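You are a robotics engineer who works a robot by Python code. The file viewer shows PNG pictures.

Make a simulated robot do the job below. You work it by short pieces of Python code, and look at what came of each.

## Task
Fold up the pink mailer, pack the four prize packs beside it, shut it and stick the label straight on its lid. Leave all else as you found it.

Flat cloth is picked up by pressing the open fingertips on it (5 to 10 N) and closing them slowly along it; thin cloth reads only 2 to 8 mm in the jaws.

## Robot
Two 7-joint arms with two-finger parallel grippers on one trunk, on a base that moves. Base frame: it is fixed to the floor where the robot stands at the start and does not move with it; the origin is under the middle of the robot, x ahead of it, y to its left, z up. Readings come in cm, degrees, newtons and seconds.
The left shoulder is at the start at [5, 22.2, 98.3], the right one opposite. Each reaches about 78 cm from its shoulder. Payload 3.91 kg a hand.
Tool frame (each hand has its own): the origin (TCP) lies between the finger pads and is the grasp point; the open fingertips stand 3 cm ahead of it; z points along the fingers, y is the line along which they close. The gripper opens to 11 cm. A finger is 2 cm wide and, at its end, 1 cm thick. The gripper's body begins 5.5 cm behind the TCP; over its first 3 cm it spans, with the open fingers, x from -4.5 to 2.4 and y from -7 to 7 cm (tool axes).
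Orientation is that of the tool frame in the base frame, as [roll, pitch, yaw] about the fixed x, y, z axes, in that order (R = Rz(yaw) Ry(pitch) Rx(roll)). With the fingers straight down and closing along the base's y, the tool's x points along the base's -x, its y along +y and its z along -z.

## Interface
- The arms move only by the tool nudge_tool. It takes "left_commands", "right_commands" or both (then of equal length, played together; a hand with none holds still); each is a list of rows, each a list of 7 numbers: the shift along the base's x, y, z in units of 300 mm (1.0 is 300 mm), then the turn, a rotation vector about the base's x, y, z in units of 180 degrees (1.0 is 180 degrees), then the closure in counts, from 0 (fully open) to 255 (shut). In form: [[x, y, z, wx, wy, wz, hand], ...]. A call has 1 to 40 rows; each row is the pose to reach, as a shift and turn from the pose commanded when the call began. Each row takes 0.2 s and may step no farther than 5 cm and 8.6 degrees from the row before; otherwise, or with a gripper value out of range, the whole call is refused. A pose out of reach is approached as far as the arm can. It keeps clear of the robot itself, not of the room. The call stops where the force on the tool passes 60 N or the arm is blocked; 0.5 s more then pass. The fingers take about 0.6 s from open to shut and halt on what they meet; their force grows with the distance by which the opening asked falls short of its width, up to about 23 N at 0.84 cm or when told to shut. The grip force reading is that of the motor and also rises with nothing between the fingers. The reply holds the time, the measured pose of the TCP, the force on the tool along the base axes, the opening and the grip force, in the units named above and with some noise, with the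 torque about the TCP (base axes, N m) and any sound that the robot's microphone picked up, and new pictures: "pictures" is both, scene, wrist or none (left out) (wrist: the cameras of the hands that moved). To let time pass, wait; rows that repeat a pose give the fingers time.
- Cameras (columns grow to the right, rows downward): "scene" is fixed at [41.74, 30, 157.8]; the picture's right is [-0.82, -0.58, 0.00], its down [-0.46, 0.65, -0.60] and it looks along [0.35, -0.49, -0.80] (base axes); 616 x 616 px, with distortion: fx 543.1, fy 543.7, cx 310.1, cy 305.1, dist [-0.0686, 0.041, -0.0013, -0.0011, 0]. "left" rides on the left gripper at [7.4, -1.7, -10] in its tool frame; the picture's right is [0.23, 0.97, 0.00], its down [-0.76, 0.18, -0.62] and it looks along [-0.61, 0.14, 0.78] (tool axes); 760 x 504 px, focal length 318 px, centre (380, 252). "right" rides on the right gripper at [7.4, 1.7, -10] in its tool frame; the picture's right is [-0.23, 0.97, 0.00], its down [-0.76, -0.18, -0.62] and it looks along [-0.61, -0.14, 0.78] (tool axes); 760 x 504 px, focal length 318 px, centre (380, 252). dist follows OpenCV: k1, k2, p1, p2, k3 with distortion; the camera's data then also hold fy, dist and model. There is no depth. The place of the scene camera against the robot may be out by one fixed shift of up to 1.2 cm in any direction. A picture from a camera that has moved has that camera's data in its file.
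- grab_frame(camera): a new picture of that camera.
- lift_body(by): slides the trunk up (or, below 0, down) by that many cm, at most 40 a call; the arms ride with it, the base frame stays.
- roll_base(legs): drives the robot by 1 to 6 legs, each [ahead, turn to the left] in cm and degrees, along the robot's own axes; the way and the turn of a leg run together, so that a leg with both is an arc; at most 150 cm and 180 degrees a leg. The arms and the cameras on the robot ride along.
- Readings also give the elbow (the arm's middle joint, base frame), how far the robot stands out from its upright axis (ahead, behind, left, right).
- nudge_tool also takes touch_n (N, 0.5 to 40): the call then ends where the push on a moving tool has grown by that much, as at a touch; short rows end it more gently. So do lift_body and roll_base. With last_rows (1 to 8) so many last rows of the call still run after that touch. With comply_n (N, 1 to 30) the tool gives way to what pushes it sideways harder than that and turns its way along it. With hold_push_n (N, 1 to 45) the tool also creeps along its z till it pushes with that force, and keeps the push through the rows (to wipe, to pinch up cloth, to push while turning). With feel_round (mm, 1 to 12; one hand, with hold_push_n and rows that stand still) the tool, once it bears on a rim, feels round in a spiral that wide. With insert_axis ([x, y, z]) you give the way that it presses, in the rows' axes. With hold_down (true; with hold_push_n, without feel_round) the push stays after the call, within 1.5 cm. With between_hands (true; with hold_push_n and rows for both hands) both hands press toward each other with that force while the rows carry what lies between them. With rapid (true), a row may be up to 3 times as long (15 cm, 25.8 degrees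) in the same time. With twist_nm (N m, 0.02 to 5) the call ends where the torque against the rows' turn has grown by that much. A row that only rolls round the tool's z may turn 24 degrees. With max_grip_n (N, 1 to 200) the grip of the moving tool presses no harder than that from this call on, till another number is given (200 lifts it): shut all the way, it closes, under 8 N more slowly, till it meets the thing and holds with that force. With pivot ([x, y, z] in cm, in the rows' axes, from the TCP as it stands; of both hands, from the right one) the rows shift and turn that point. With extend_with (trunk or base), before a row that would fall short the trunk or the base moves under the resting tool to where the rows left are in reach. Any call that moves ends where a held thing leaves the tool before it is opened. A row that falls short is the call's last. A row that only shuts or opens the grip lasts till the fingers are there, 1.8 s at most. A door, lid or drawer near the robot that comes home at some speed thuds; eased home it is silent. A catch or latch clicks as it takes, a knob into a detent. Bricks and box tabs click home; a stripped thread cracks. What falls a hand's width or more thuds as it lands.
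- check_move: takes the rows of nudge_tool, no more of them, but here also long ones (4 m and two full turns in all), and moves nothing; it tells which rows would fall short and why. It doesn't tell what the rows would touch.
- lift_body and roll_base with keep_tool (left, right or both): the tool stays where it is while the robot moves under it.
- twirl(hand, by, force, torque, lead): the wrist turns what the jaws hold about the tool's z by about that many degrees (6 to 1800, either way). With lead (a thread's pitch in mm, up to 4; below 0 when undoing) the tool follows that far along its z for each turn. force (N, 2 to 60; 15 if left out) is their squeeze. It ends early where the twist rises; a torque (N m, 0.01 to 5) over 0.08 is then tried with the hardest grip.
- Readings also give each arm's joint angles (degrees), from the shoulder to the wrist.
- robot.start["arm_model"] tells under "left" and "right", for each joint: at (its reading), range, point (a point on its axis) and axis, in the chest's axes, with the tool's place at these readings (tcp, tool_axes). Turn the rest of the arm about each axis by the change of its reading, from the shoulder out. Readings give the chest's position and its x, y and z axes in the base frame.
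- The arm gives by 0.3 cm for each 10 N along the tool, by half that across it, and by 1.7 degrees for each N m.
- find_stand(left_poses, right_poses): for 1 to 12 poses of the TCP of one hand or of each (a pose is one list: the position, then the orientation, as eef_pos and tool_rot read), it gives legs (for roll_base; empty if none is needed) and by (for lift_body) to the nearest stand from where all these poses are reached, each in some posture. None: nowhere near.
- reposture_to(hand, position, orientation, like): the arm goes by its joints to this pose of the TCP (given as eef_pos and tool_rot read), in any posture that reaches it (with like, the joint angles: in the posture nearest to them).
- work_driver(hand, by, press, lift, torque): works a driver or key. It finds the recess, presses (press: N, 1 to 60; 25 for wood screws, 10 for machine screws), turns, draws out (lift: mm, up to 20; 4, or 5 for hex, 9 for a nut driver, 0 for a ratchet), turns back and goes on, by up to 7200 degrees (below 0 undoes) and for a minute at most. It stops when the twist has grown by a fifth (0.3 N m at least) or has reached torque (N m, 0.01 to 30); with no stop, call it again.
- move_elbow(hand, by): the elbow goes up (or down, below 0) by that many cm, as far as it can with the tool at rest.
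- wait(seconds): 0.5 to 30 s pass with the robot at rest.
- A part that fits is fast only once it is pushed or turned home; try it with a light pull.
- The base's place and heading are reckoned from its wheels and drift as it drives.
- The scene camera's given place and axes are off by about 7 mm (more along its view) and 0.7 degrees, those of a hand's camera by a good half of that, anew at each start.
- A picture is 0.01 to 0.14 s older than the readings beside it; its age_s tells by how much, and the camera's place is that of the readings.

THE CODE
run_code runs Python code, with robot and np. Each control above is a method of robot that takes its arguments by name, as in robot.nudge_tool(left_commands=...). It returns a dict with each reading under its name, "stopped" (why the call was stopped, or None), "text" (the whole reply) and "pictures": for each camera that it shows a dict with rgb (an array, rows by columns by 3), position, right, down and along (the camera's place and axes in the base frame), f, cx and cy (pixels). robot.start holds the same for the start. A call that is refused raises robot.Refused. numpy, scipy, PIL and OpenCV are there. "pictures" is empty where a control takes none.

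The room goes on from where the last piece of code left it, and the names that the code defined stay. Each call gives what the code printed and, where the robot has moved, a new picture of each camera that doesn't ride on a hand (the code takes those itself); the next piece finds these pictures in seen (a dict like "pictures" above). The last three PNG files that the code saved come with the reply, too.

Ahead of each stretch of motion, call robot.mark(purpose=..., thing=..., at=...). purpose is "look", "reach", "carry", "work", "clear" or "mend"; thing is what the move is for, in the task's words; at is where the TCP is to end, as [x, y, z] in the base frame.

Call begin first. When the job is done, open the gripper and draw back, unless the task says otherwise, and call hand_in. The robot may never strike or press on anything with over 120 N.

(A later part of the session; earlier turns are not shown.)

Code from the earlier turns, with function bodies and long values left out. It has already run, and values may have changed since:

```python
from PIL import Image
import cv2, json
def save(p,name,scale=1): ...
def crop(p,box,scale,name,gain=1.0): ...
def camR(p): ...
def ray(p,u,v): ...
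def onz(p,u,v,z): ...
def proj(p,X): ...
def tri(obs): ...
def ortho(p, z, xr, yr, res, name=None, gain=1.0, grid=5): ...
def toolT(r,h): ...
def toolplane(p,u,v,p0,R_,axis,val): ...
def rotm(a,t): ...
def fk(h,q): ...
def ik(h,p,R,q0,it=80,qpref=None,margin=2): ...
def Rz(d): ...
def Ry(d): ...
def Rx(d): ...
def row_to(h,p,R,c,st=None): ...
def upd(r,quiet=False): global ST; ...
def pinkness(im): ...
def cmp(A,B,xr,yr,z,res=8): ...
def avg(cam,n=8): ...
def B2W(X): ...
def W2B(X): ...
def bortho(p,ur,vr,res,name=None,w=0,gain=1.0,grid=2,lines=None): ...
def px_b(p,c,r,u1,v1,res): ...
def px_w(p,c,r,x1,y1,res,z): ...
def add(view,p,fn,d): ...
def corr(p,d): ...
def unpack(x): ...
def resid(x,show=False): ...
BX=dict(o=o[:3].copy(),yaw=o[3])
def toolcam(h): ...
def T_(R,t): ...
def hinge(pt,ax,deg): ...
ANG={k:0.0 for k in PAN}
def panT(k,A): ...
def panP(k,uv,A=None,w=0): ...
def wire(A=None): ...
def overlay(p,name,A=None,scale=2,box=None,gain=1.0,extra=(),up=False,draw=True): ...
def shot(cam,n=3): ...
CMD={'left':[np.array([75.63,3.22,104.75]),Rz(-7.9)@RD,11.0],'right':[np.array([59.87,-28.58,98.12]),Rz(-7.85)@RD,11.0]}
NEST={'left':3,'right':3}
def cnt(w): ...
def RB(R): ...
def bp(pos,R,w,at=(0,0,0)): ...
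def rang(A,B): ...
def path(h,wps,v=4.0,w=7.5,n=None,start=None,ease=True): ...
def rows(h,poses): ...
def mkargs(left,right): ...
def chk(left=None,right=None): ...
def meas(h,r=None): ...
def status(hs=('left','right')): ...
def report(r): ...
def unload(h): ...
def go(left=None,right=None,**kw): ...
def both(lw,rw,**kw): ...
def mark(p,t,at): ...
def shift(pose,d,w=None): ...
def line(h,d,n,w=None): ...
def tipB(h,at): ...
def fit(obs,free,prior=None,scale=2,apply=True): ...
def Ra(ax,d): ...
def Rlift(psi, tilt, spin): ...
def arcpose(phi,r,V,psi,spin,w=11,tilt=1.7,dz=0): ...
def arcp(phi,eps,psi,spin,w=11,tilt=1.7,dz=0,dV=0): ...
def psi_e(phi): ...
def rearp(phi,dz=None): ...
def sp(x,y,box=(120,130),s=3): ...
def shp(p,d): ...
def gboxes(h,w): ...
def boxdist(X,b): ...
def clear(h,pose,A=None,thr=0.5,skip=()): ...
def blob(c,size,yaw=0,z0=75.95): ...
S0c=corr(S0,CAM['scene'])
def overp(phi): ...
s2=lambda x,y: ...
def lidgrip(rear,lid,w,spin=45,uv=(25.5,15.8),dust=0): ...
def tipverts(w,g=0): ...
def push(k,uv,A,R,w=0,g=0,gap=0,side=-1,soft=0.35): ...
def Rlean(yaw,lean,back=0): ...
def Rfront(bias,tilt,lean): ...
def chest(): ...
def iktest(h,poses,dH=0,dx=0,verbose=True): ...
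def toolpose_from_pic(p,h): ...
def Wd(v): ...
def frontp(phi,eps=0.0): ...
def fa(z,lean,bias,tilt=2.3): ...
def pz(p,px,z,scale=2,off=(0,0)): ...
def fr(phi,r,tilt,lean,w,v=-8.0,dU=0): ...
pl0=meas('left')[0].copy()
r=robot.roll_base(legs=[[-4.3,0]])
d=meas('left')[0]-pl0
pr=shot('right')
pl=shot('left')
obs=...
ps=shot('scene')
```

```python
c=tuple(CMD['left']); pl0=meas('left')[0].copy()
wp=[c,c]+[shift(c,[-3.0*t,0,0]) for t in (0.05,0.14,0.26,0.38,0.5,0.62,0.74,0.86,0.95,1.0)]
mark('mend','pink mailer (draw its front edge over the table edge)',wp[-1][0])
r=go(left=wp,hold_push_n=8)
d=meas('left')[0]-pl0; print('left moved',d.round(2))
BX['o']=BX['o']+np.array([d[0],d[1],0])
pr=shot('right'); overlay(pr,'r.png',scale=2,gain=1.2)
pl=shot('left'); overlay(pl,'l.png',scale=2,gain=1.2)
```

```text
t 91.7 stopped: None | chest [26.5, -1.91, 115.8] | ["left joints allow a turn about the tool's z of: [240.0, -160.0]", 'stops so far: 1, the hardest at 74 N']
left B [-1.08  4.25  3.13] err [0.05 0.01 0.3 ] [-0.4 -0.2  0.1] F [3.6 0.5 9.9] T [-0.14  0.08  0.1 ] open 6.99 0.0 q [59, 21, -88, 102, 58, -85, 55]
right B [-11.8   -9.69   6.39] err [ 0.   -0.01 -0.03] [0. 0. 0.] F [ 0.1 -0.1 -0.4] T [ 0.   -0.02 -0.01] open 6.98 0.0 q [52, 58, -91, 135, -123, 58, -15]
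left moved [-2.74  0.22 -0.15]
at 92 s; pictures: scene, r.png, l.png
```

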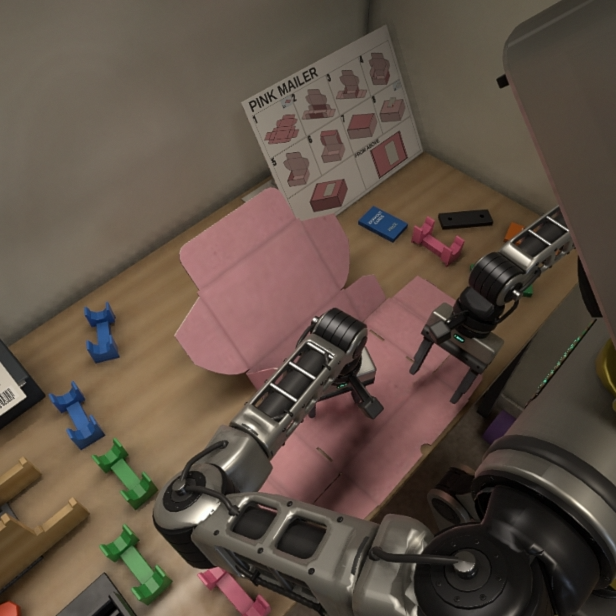

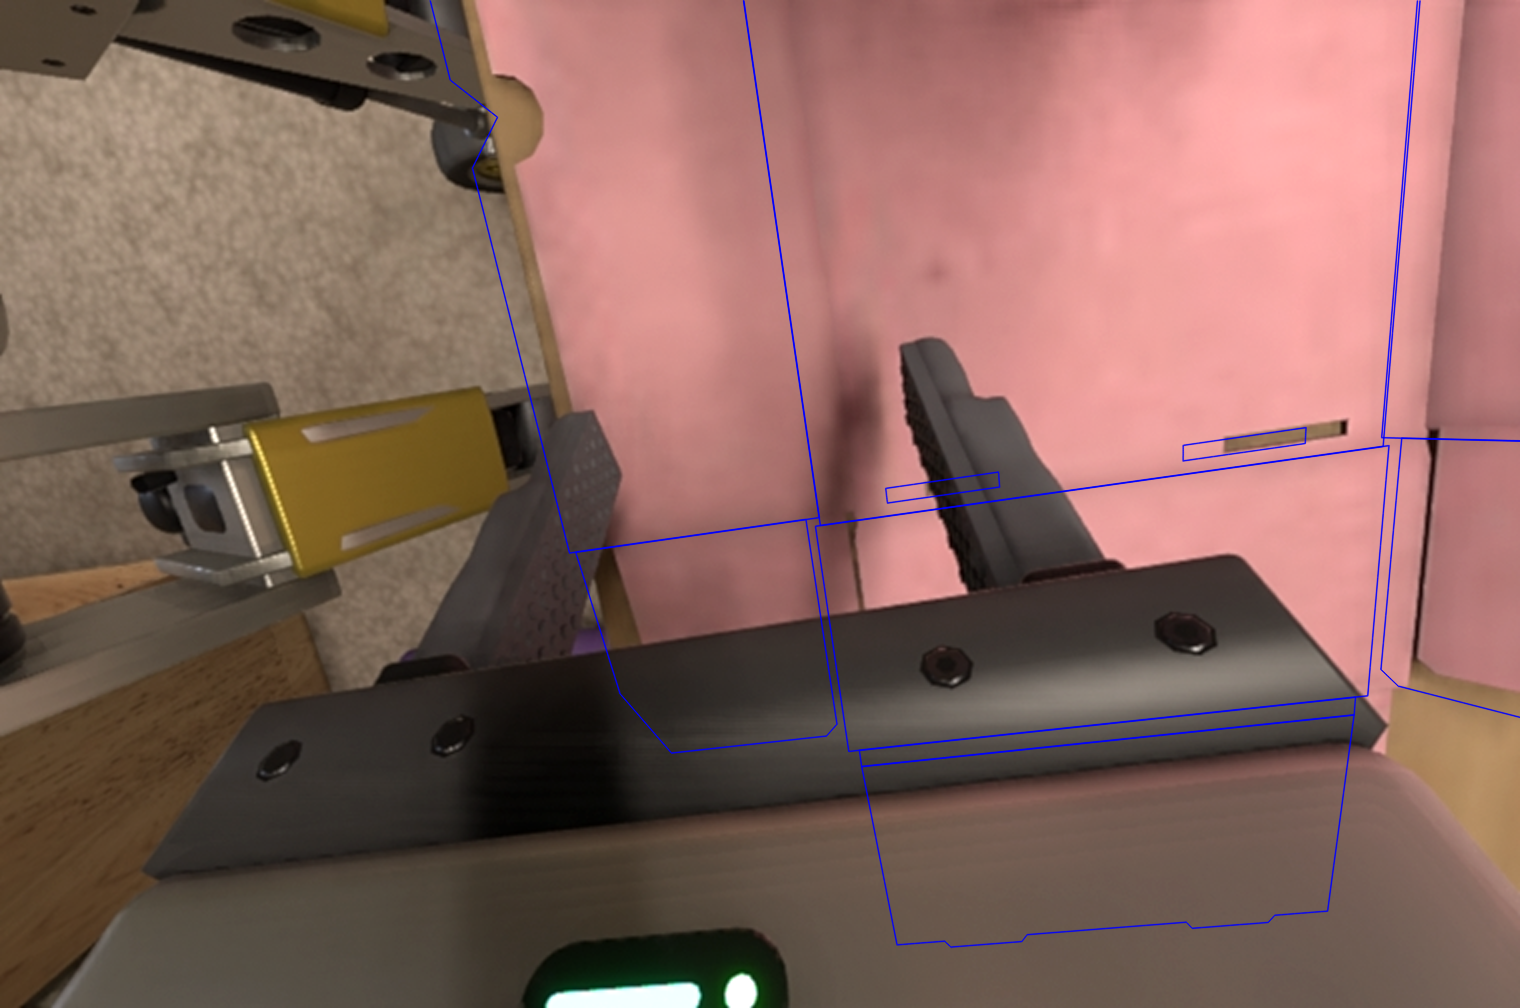

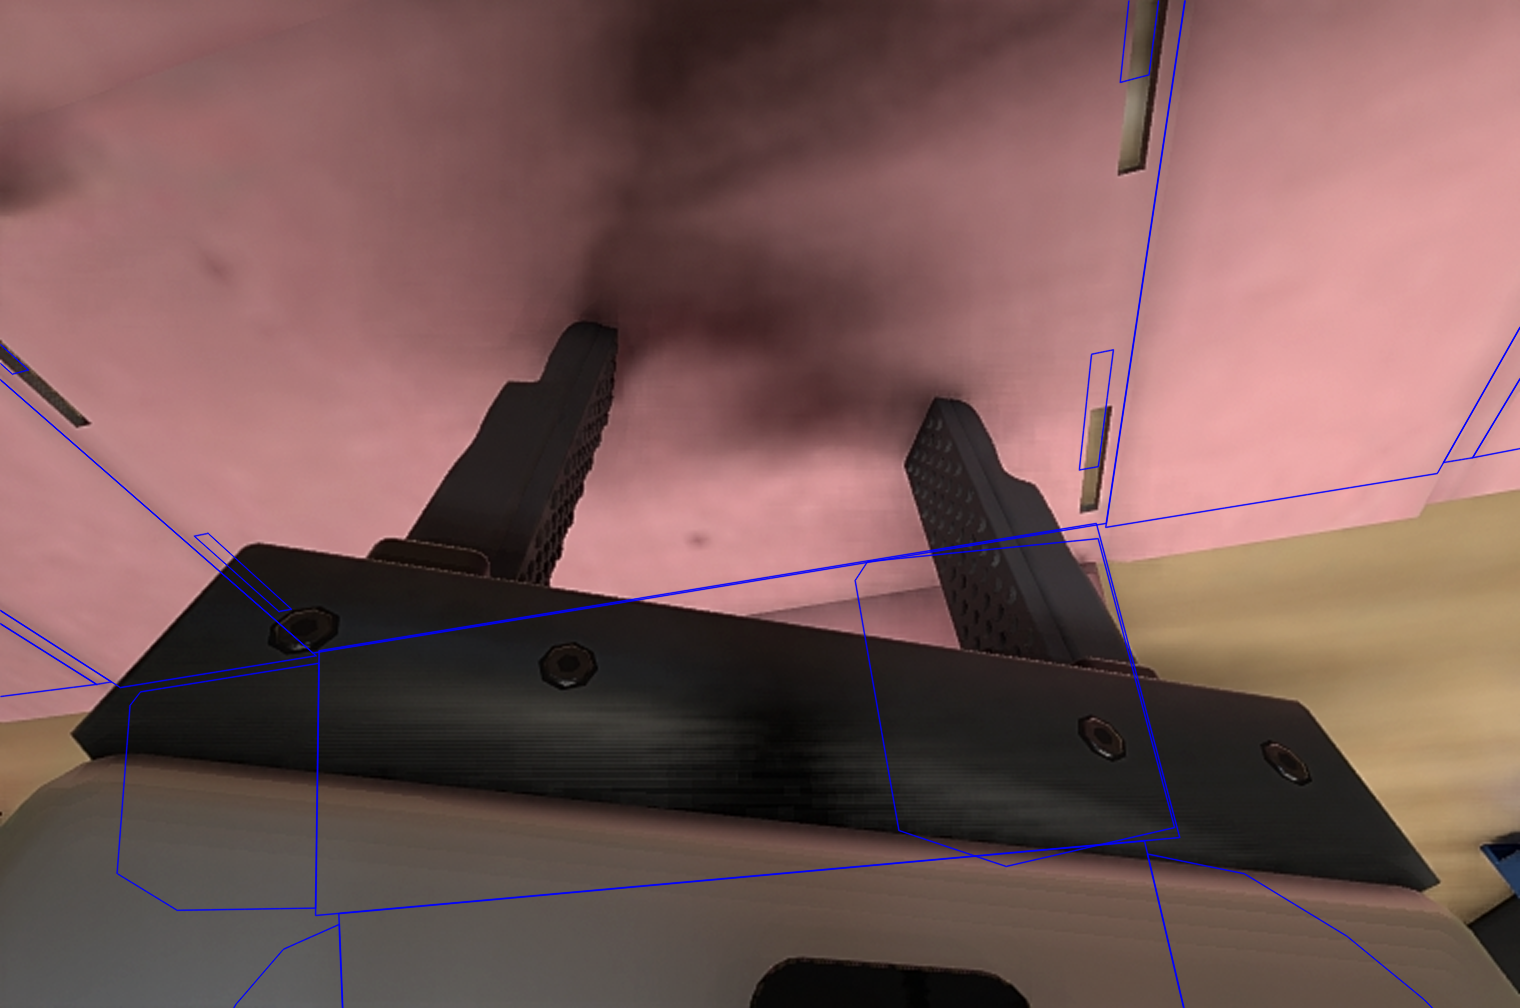

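```python
obs=[(pr,'front',(-15.65,1.05),(490,74)),(pr,'front',(-15.65,-1.05),(513,165)),
     (pr,'base',(5.6,-11.45),(1348,419)),(pr,'base',(2.7,-11.45),(1224,438)),
     (pl,'base',(2.7,11.45),(1092,410)),(pl,'base',(2.7,11.9),(1111,407)),(pl,'base',(5.6,11.9),(1097,510)),(pl,'base',(5.6,11.45),(1080,513)),
     (pl,'base',(-2.7,11.45),(1118,175)),(pl,'base',(-2.7,11.9),(1145,168)),(pl,'outL',(8,20.17),(1420,516)),(pl,'base',(-2.7,-11.45),(90,424))]
fit(obs,['u','v','yaw'])
print(BX)
for px in ((465,0),(497,150),(530,300),(555,400),(610,640)):
    print(W2B(pz(pr,px,75.95)).round(2))
for px in ((478,0),(513,165),(540,290),(568,405),(640,640)):
    print('edge',W2B(pz(pr,px,76.08)).round(2))
status()
ps=shot('scene'); overlay(ps,'s.png',scale=3,box=(120,130,540,560),gain=1.1)
Image.fromarray(cv2.resize(np.clip(S0c['rgb'],0,255).astype(np.uint8)[140:260,190:330],None,fx=6,fy=6,interpolation=cv2.INTER_CUBIC)).save('a.png')
```

```text
fit {'u': 1.44, 'v': 0.11, 'yaw': -0.11} res [5.5, -5.9, 4.4, -6.7, 2.4, -1.1, 8.8, -2.6, -1.4, 2.1, -0.7, 1.7, -0.0, -3.4, -0.6, -3.4, -0.2, -5.1, -0.4, -4.8, -1.8, -0.3, -3.1, -4.1]
{'o': array([61.82730219, -8.2861048 , 76.08033797]), 'yaw': np.float64(-7.358282562235538)}
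[-16.25   2.6   -0.13]
[-16.35  -0.86  -0.13]
[-16.44  -4.71  -0.13]
[-16.41  -7.55  -0.13]
[-16.5  -15.34  -0.13]
edge [-15.87   2.48  -0.  ]
edge [-15.97  -1.32  -0.  ]
edge [-16.04  -4.52  -0.  ]
edge [-16.01  -7.75  -0.  ]
edge [-15.48 -15.41  -0.  ]
left B [0.22 4.27 3.13] err [0.05 0.01 0.3 ] [-0.4 -0.2  0.1] F [3.6 0.5 9.9] T [-0.14  0.08  0.1 ] open 6.99 0.0 q [59, 21, -88, 102, 58, -85, 55]
right B [-10.47  -9.69   6.39] err [ 0.   -0.01 -0.03] [0. 0. 0.] F [ 0.1 -0.1 -0.4] T [ 0.   -0.02 -0.01] open 6.98 0.0 q [52, 58, -91, 135, -123, 58, -15]
at 92 s; pictures: s.png, a.png
```

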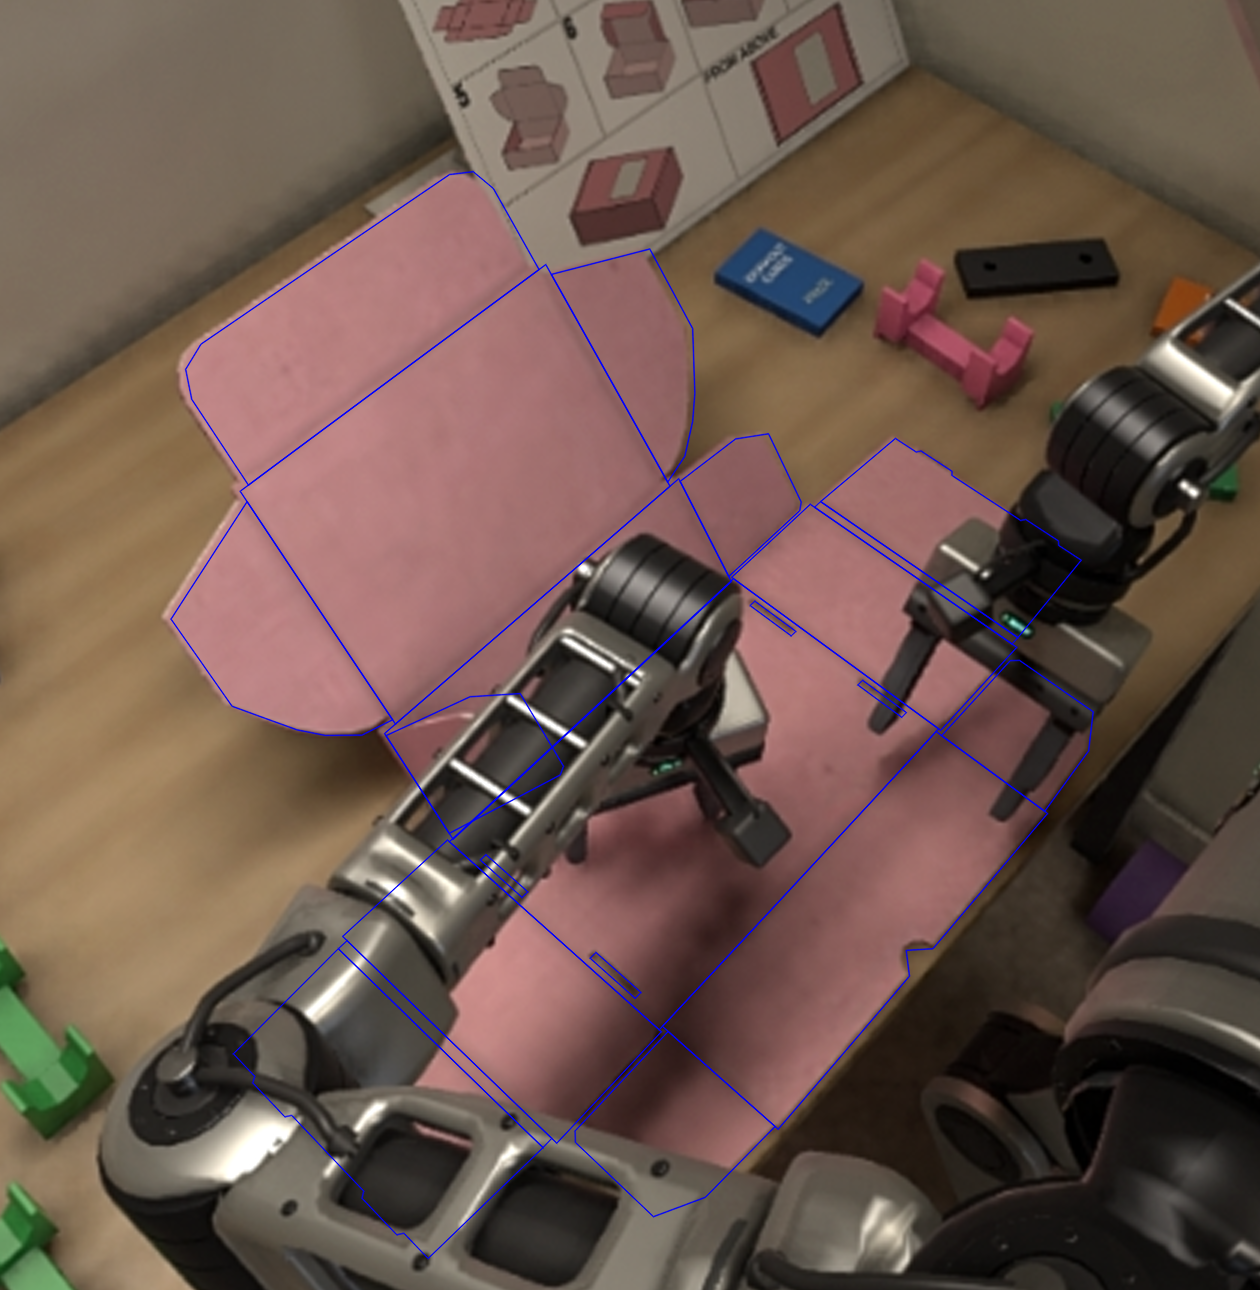

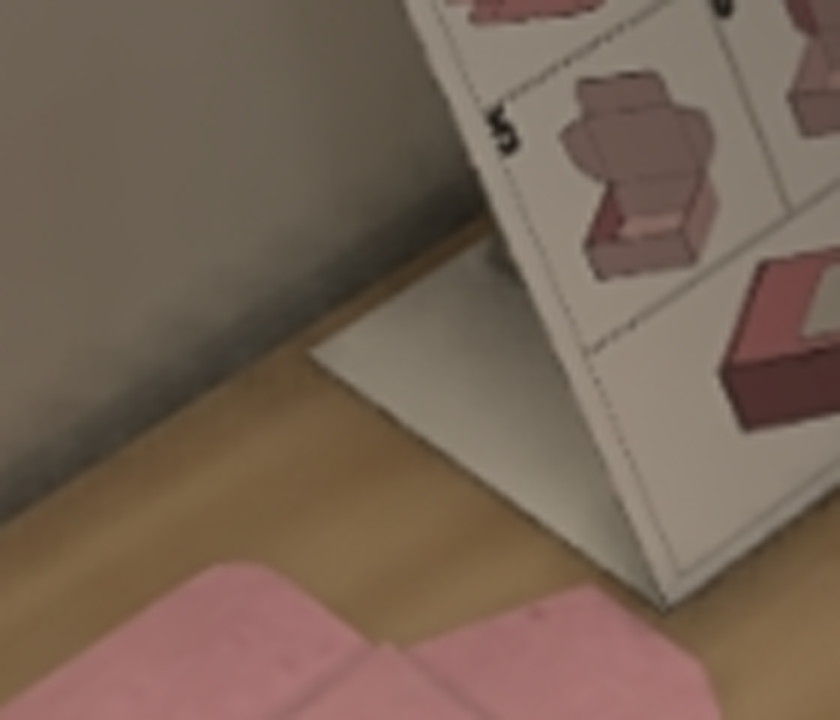

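```python
c=tuple(CMD['left']); pl0=meas('left')[0].copy()
wp=[shift(c,[-2.45*t,0,0]) for t in (0.06,0.18,0.33,0.48,0.63,0.78,0.92,1.0)]
mark('mend','pink mailer (draw its front edge over the table edge)',wp[-1][0])
r=go(left=wp,hold_push_n=9)
d=meas('left')[0]-pl0; print('left moved',d.round(2))
BX['o']=BX['o']+np.array([d[0],d[1],0])*0.5
pr=shot('right'); overlay(pr,'r.png',scale=2,gain=1.2)
pl=shot('left'); overlay(pl,'l.png',scale=2,gain=1.2)
ps=shot('scene'); overlay(ps,'s.png',scale=3,box=(120,130,540,560),gain=1.1)
```

```text
t 93.6 stopped: None | chest [26.5, -1.91, 115.8] | ["left joints allow a turn about the tool's z of: [240.0, -150.0]", 'stops so far: 1, the hardest at 74 N']
left B [-2.16  4.31  3.26] err [ 0.06 -0.    0.26] [-0.4 -0.1 -0. ] F [ 4.  -0.2  8.7] T [-0.03 -0.03  0.02] open 6.99 0.1 q [58, 22, -89, 106, 56, -87, 59]
right B [-10.47  -9.69   6.4 ] err [ 0.   -0.01 -0.02] [0. 0. 0.] F [-0.   0.2 -0.3] T [ 0.03 -0.02  0.01] open 6.98 0.1 q [52, 58, -91, 135, -123, 58, -15]
left moved [-2.35  0.34  0.13]
at 94 s; pictures: scene, r.png, l.png, s.png
```

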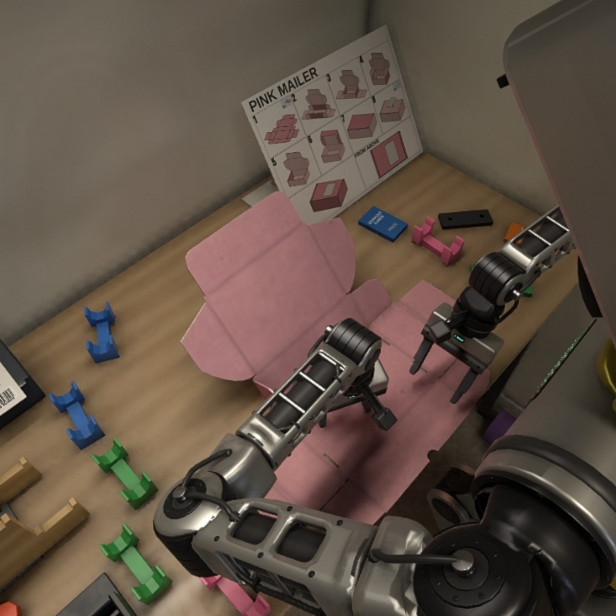

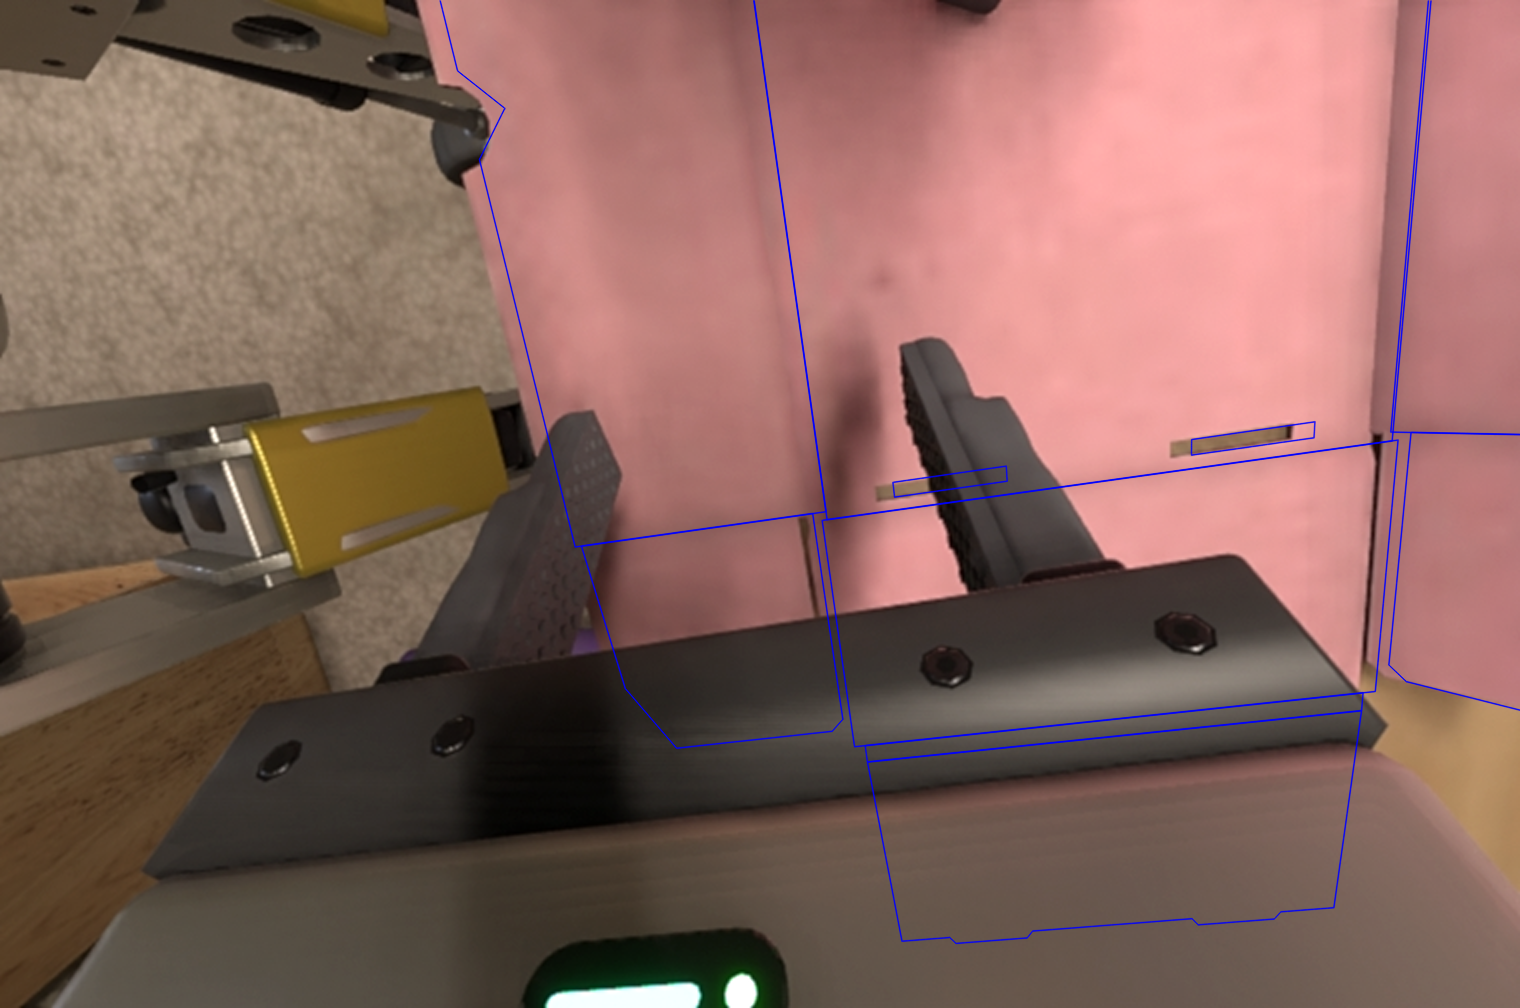

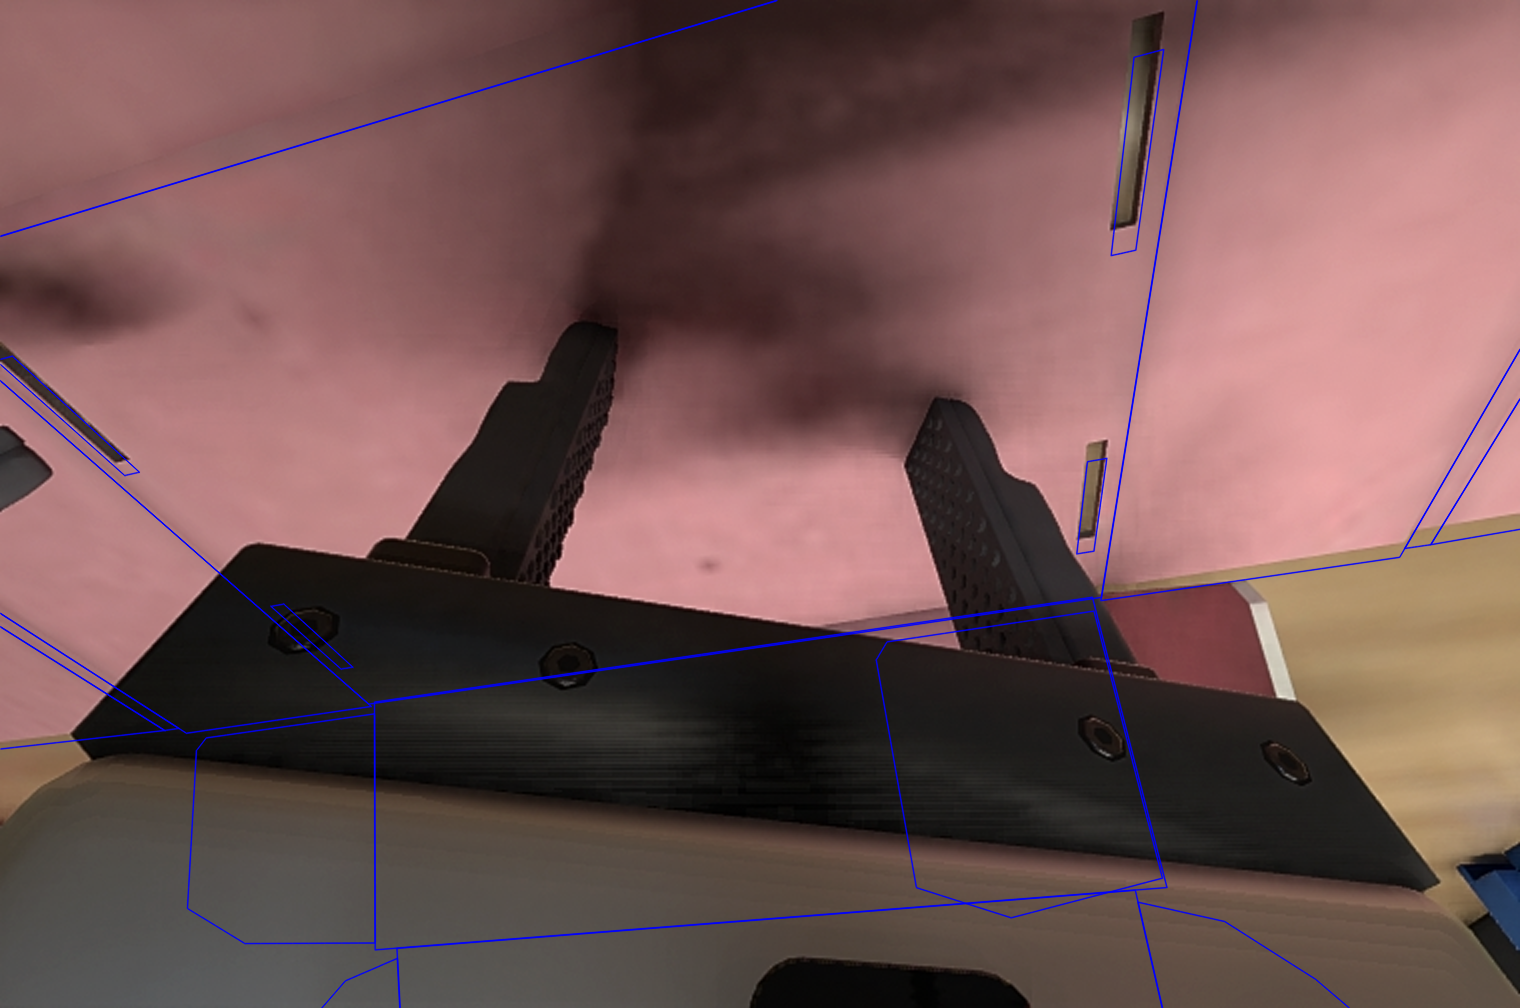

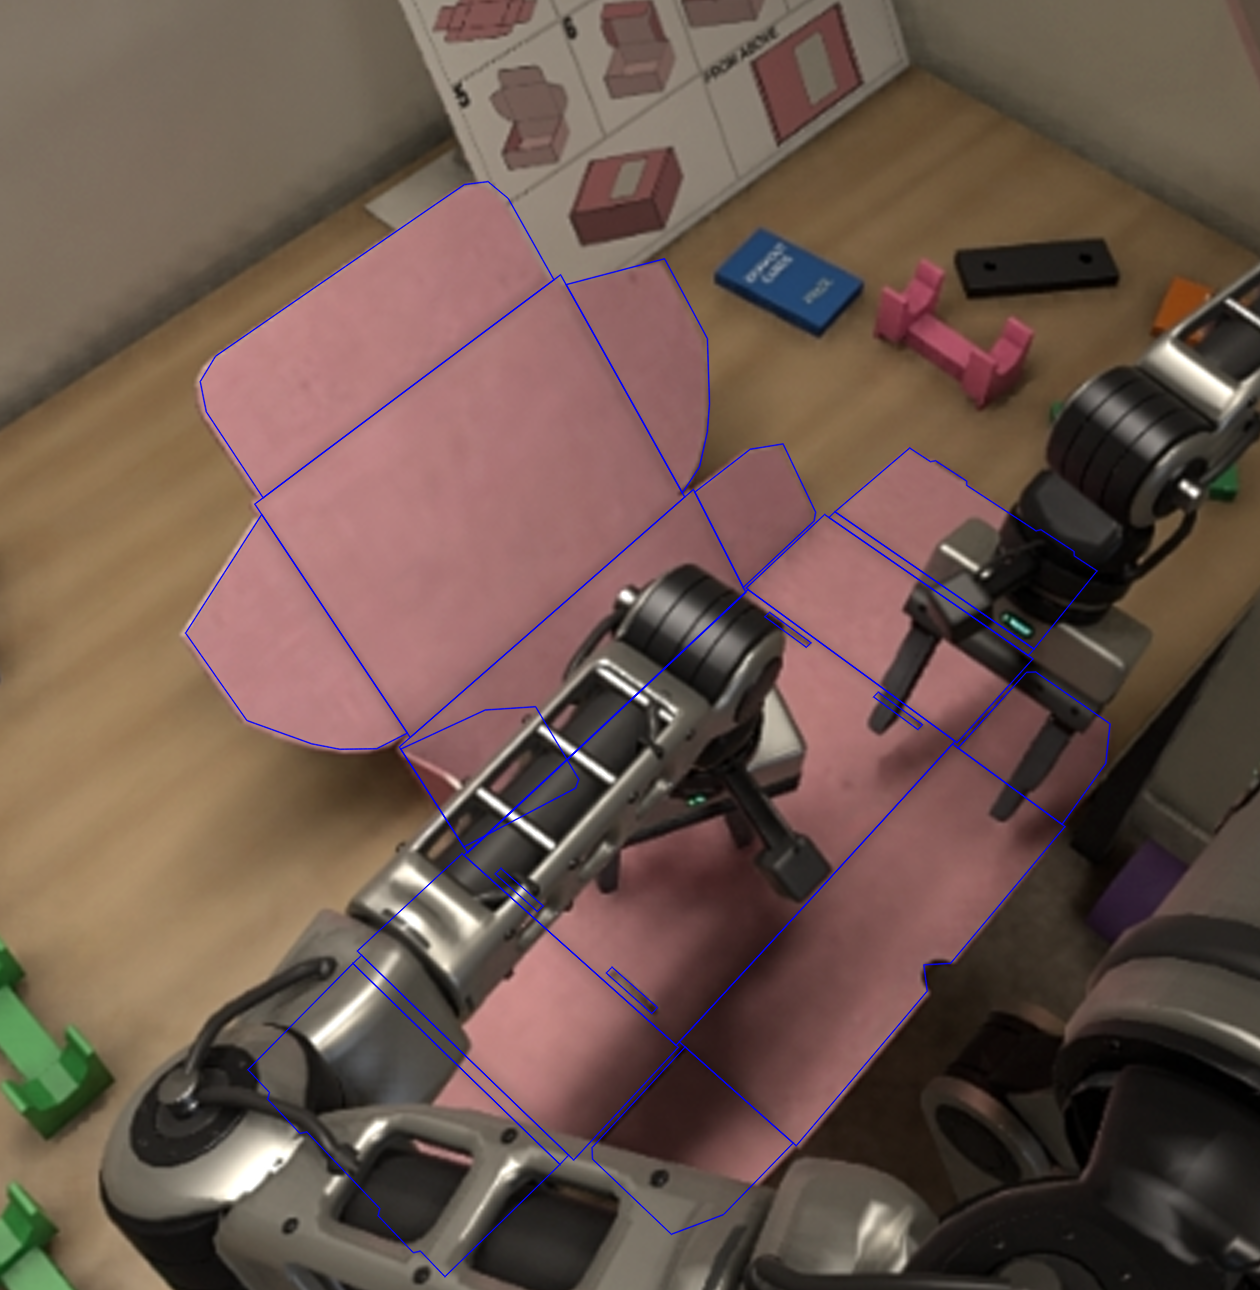

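```python
def sp(x,y): return (x+120*3,y+130*3)
obs=[(pr,'front',(-15.65,1.05),(437,84)),(pr,'front',(-15.65,-1.05),(462,176)),
     (pr,'base',(5.6,-11.45),(1291,424)),(pr,'base',(2.7,-11.45),(1170,443)),(pr,'base',(-5.6,-11.45),(876,487)),
     (pl,'base',(2.7,11.45),(1087,444)),(pl,'base',(2.7,11.9),(1107,440)),(pl,'base',(5.6,11.9),(1093,537)),(pl,'base',(5.6,11.45),(1078,540)),
     (pl,'base',(-2.7,11.45),(1111,231)),(pl,'base',(-2.7,11.9),(1137,224)),(pl,'base',(-5.6,11.45),(1133,20)),(pl,'base',(-5.6,11.9),(1164,12)),(pl,'outL',(8,20.17),(1407,541)),(pl,'base',(-2.7,-11.45),(129,459))]
fit(obs,['u','v','yaw'])
ANG['erL']=75
obs=[(pl,'erL',(8.25,19.1),(1228,582)),(pl,'erL',(8.65,19.5),(1251,603)),(ps,'erL',(15.15,17.07),sp(452,776),3),
     (ps,'dustL',(28.07,18.08),sp(181,634),3),(ps,'dustR',(28.07,-18.08),sp(665,259),3),(ps,'erR',(13.9,-19.5),sp(786,446),3)]
fit(obs,['erL','rear','lid'])
print(BX); status()
overlay(pr,'r.png',scale=2,gain=1.2)
overlay(pl,'l.png',scale=2,gain=1.2)
overlay(ps,'s.png',scale=3,box=(120,130,540,560),gain=1.1)
```

```text
fit {'u': -0.55, 'v': -0.06, 'yaw': 0.4} res [0.8, -1.0, -0.3, -3.2, -1.2, 0.8, 4.6, -0.5, 3.7, -0.3, 0.1, 0.9, -0.0, 1.1, 1.4, -4.0, 0.1, -4.0, 0.1, -8.2, -0.1, -7.7, -1.0, 3.1, -1.3, 2.8, 1.2, -0.9, -7.1, -3.3]
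fit {'erL': 88.58, 'rear': 51.33, 'lid': -4.34} res [1.0, 0.0, -0.7, 0.2, 1.2, 0.6, 2.2, 2.1, -1.0, 1.6, 0.0, 0.4]
{'o': array([60.09695169, -8.10141061, 76.08033797]), 'yaw': np.float64(-6.9587580505893945)}
left B [-0.39  4.35  3.26] err [ 0.06 -0.    0.26] [-0.4 -0.1 -0. ] F [ 4.  -0.2  8.7] T [-0.03 -0.03  0.02] open 6.99 0.1 q [58, 22, -89, 106, 56, -87, 59]
right B [-8.8 -9.6  6.4] err [ 0.   -0.01 -0.02] [0. 0. 0.] F [-0.   0.2 -0.3] T [ 0.03 -0.02  0.01] open 6.98 0.1 q [52, 58, -91, 135, -123, 58, -15]
at 94 s; pictures: r.png, l.png, s.png
```

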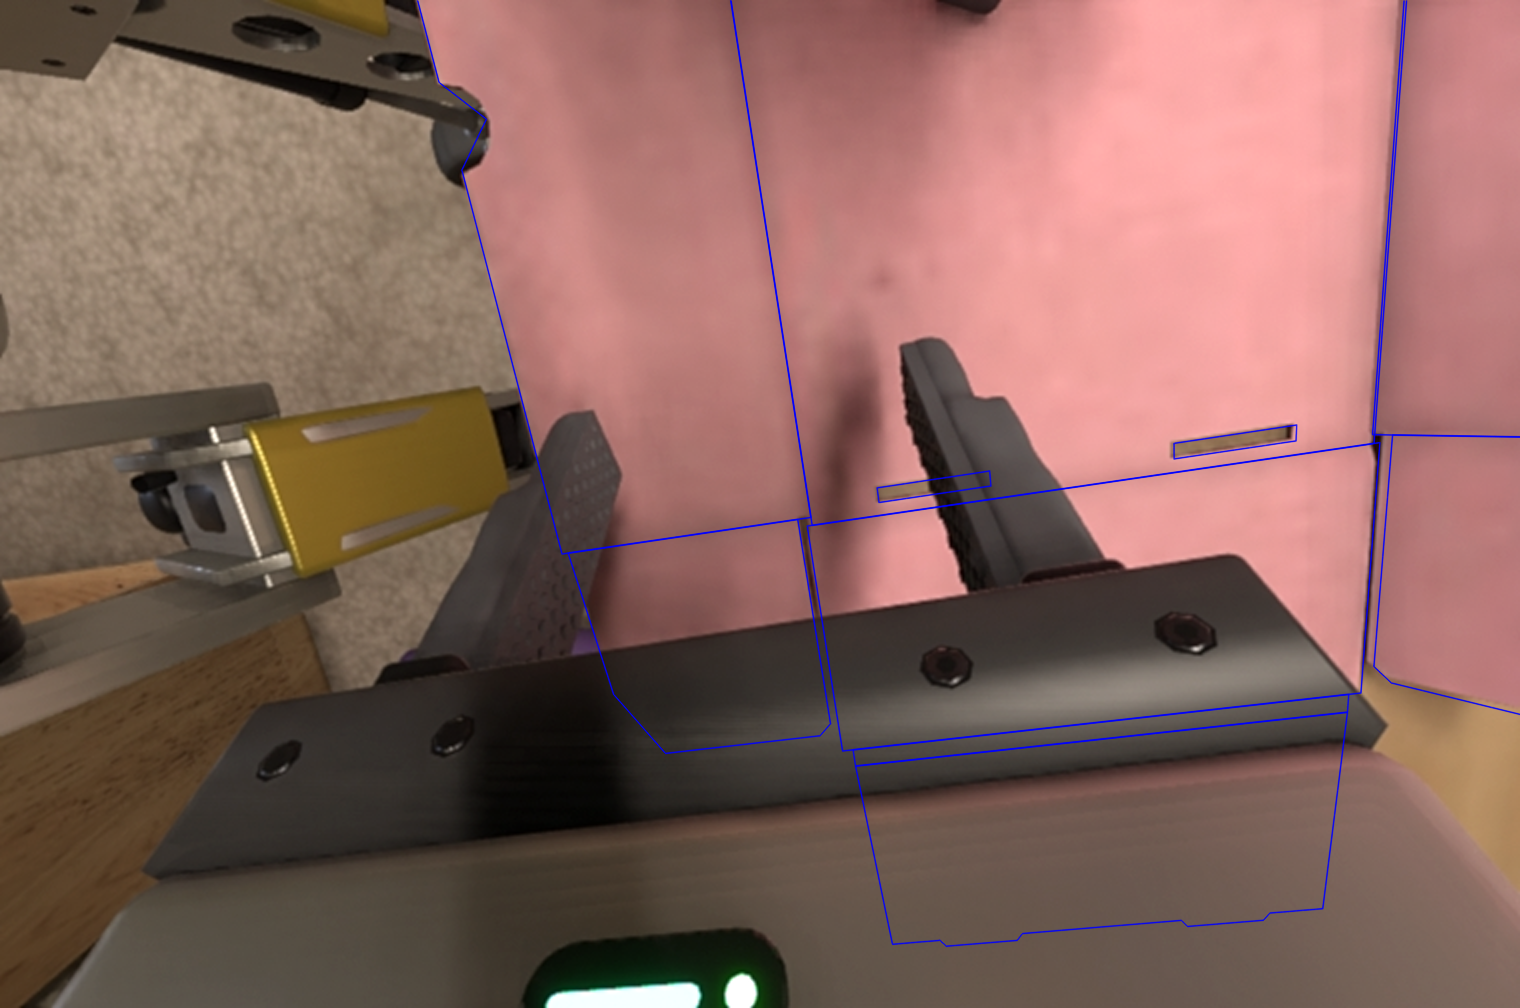

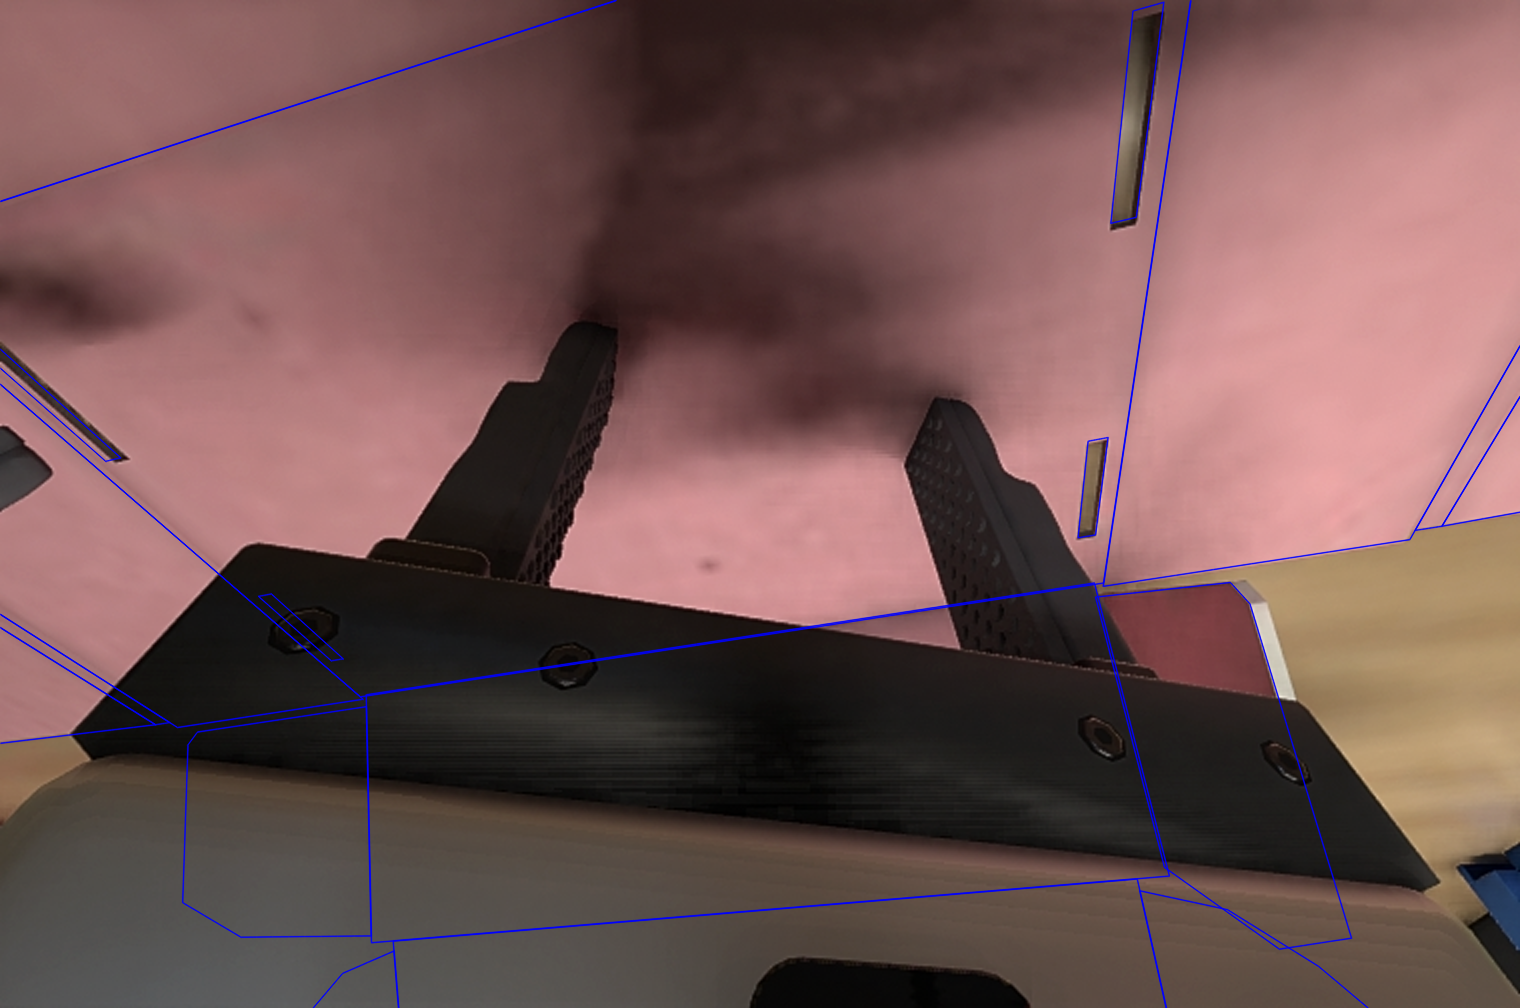

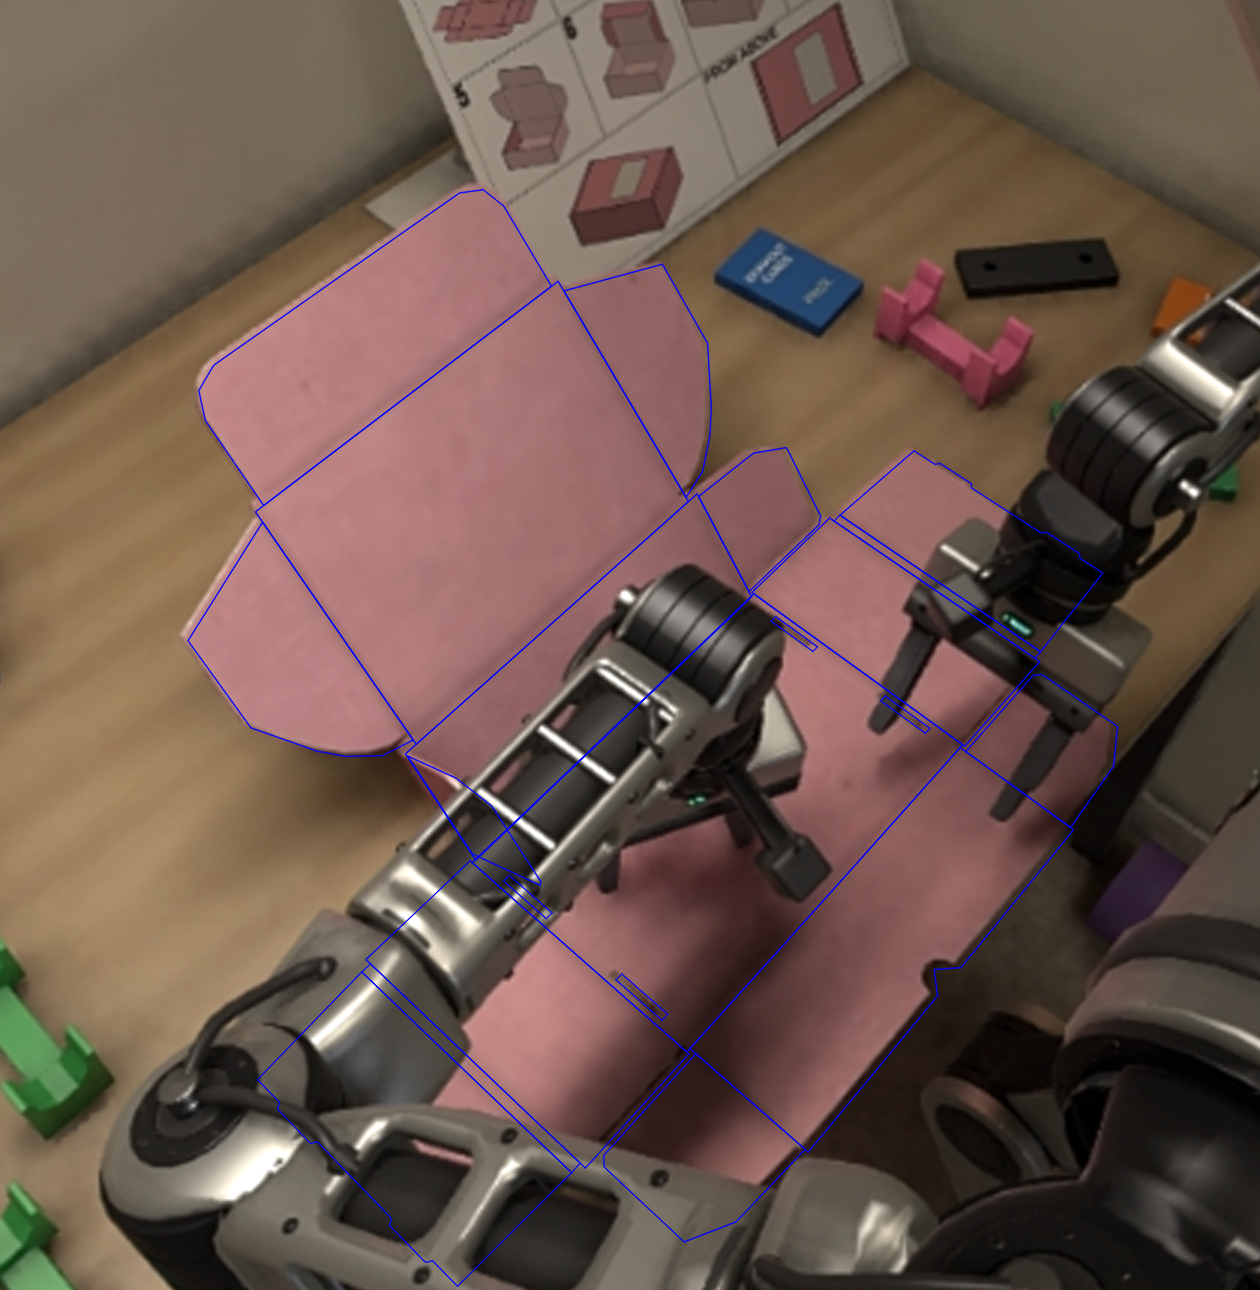

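```python
def gpts(h,pose,step=1.0):
    p,R,w=pose; out=[]
    for n,b in gboxes(h,w).items():
        g=[np.linspace(lo,hi,max(2,int((hi-lo)/step)+1)) for lo,hi in b]
        out.append(np.array(np.meshgrid(*g)).reshape(3,-1).T@R.T+p)
    return np.vstack(out)
def hh(pl_,pr_):
    X=(gpts('left',pl_)-pr_[0])@pr_[1]
    return min((round(float(boxdist(X,b).min()),1),n) for n,b in gboxes('right',pr_[2]).items())
VF=-7.5
def fw(phi,s=None,eps=None):
    tilt=np.interp(phi,[0,15,45,90],[14,14,9,2]); lean=np.interp(phi,[0,30,60,90,125,165],[-2,0,8,20,28,32]); w=np.interp(phi,[0,90,130],[8,8,4.5])
    if phi<=90:
        s=np.interp(phi,[0,45,90],[1.3,1.3,1.9]) if s is None else s
        eps=np.interp(phi,[0,8,60,90],[0.05,0.2,0.2,0]) if eps is None else eps
        c,sn=np.cos(np.radians(phi)),np.sin(np.radians(phi))
        P=np.array([-7.85-7.8*c-0.15*sn+eps,VF,7.8*sn-0.15*c])
        return bp(P,Rfront(0,tilt,lean),w,at=(0,-w/2,3-s))
    return push('front',(-13.6,VF+0.1),dict(ANG,front=phi),Rfront(0,tilt,lean),w=w,g=-1,soft=0.05)
LH=bp([3.2,4.3,0.2],Rlean(62,0),7.0,at=(0,0,3))
phis=[0,5,10,20,30,45,60,75,90,100,115,130,145,160,165]
for f in phis:
    q=fw(f); print(f,W2B(q[0]).round(1),hh(LH,q),clear('right',q,dict(ANG,front=f),thr=0.4,skip=('table',)),'|',clear('left',LH,dict(ANG,front=f),thr=0.4,skip=('table','base')))
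pre=[fw(0,s=-1.6,eps=-0.4),fw(0,s=0.6,eps=-0.6),fw(0,s=1.3,eps=-0.35)]
chk(right=pre+[fw(f) for f in phis])
o=iktest('right',pre+[fw(f) for f in phis])
```

```text
0 [-12.1  -7.4   2.5] (4.0, 'cam') f-/front:-0.0 | 
5 [-12.   -7.4   3.1] (4.0, 'cam') f-/front:-0.1 | 
10 [-11.9  -7.4   3.8] (3.9, 'cam') f-/front:-0.2 | 
20 [-11.5  -7.5   5.1] (3.7, 'cam') f-/front:-0.1 | 
30 [-10.9  -7.5   6.2] (3.3, 'cam') f-/front:-0.1 | 
45 [-9.6 -7.7  7.7] (3.4, 'cam') f-/front:-0.1 | 
60 [-7.9 -7.8  8.6] (2.3, 'cam') f-/front:-0.1 | 
75 [-6.  -7.9  9. ] (2.2, 'cam') f-/front:0.0 | 
90 [-4.  -7.9  9. ] (2.1, 'cam') f-/front:0.1 | 
100 [-3.5 -7.8  8.8] (2.2, 'cam') f-/front:0.1 | 
115 [-2.7 -7.9  8.4] (2.6, 'cam') f-/front:0.1 | 
130 [-2.1 -8.   7.6] (3.0, 'cam') f-/front:0.1 | 
145 [-1.1 -8.1  6.5] (2.8, 'cam') f-/front:0.1 | 
160 [-0.3 -8.2  5.1] (2.4, 'cam') f-/front:0.1 | 
165 [-0.2 -8.2  4.6] (2.2, 'cam') f-/front:0.1 | 
check: every row is in reach
([47, 32, -100, 140, -152, 103, 15], np.float64(0.0), np.float64(0.0), [-11, -35, 22])
([46, 33, -102, 136, -154, 99, 14], np.float64(0.0), np.float64(0.0), [-11, -35, 21])
([46, 33, -102, 135, -155, 97, 13], np.float64(0.0), np.float64(0.0), [-11, -35, 21])
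([46, 33, -102, 134, -154, 97, 12], np.float64(0.0), np.float64(0.0), [-11, -35, 21])
([47, 33, -101, 135, -153, 98, 12], np.float64(0.0), np.float64(0.0), [-11, -35, 22])
([48, 34, -101, 136, -152, 98, 12], np.float64(0.0), np.float64(0.0), [-11, -35, 22])
([49, 34, -98, 138, -149, 98, 12], np.float64(0.0), np.float64(0.0), [-11, -36, 23])
([50, 35, -95, 138, -144, 98, 11], np.float64(0.0), np.float64(0.0), [-10, -36, 23])
([52, 39, -91, 139, -137, 93, 7], np.float64(0.0), np.float64(0.0), [-10, -38, 25])
([54, 43, -87, 137, -131, 87, 2], np.float64(0.0), np.float64(0.0), [-11, -39, 26])
([54, 47, -83, 134, -124, 78, -5], np.float64(0.0), np.float64(0.0), [-12, -41, 27])
([54, 50, -81, 130, -117, 70, -13], np.float64(0.0), np.float64(0.0), [-13, -42, 28])
([53, 51, -80, 129, -116, 67, -16], np.float64(0.0), np.float64(0.0), [-13, -42, 28])
([52, 52, -79, 126, -113, 62, -20], np.float64(0.0), np.float64(0.0), [-14, -43, 28])
([50, 53, -79, 124, -112, 58, -24], np.float64(0.0), np.float64(0.0), [-15, -43, 28])
([49, 53, -79, 121, -110, 55, -28], np.float64(0.0), np.float64(0.0), [-15, -43, 27])
([48, 52, -79, 117, -109, 52, -31], np.float64(0.0), np.float64(0.0), [-15, -43, 27])
([48, 52, -80, 116, -108, 51, -32], np.float64(0.0), np.float64(0.0), [-15, -43, 27])
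at 94 s; pictures: scene
```

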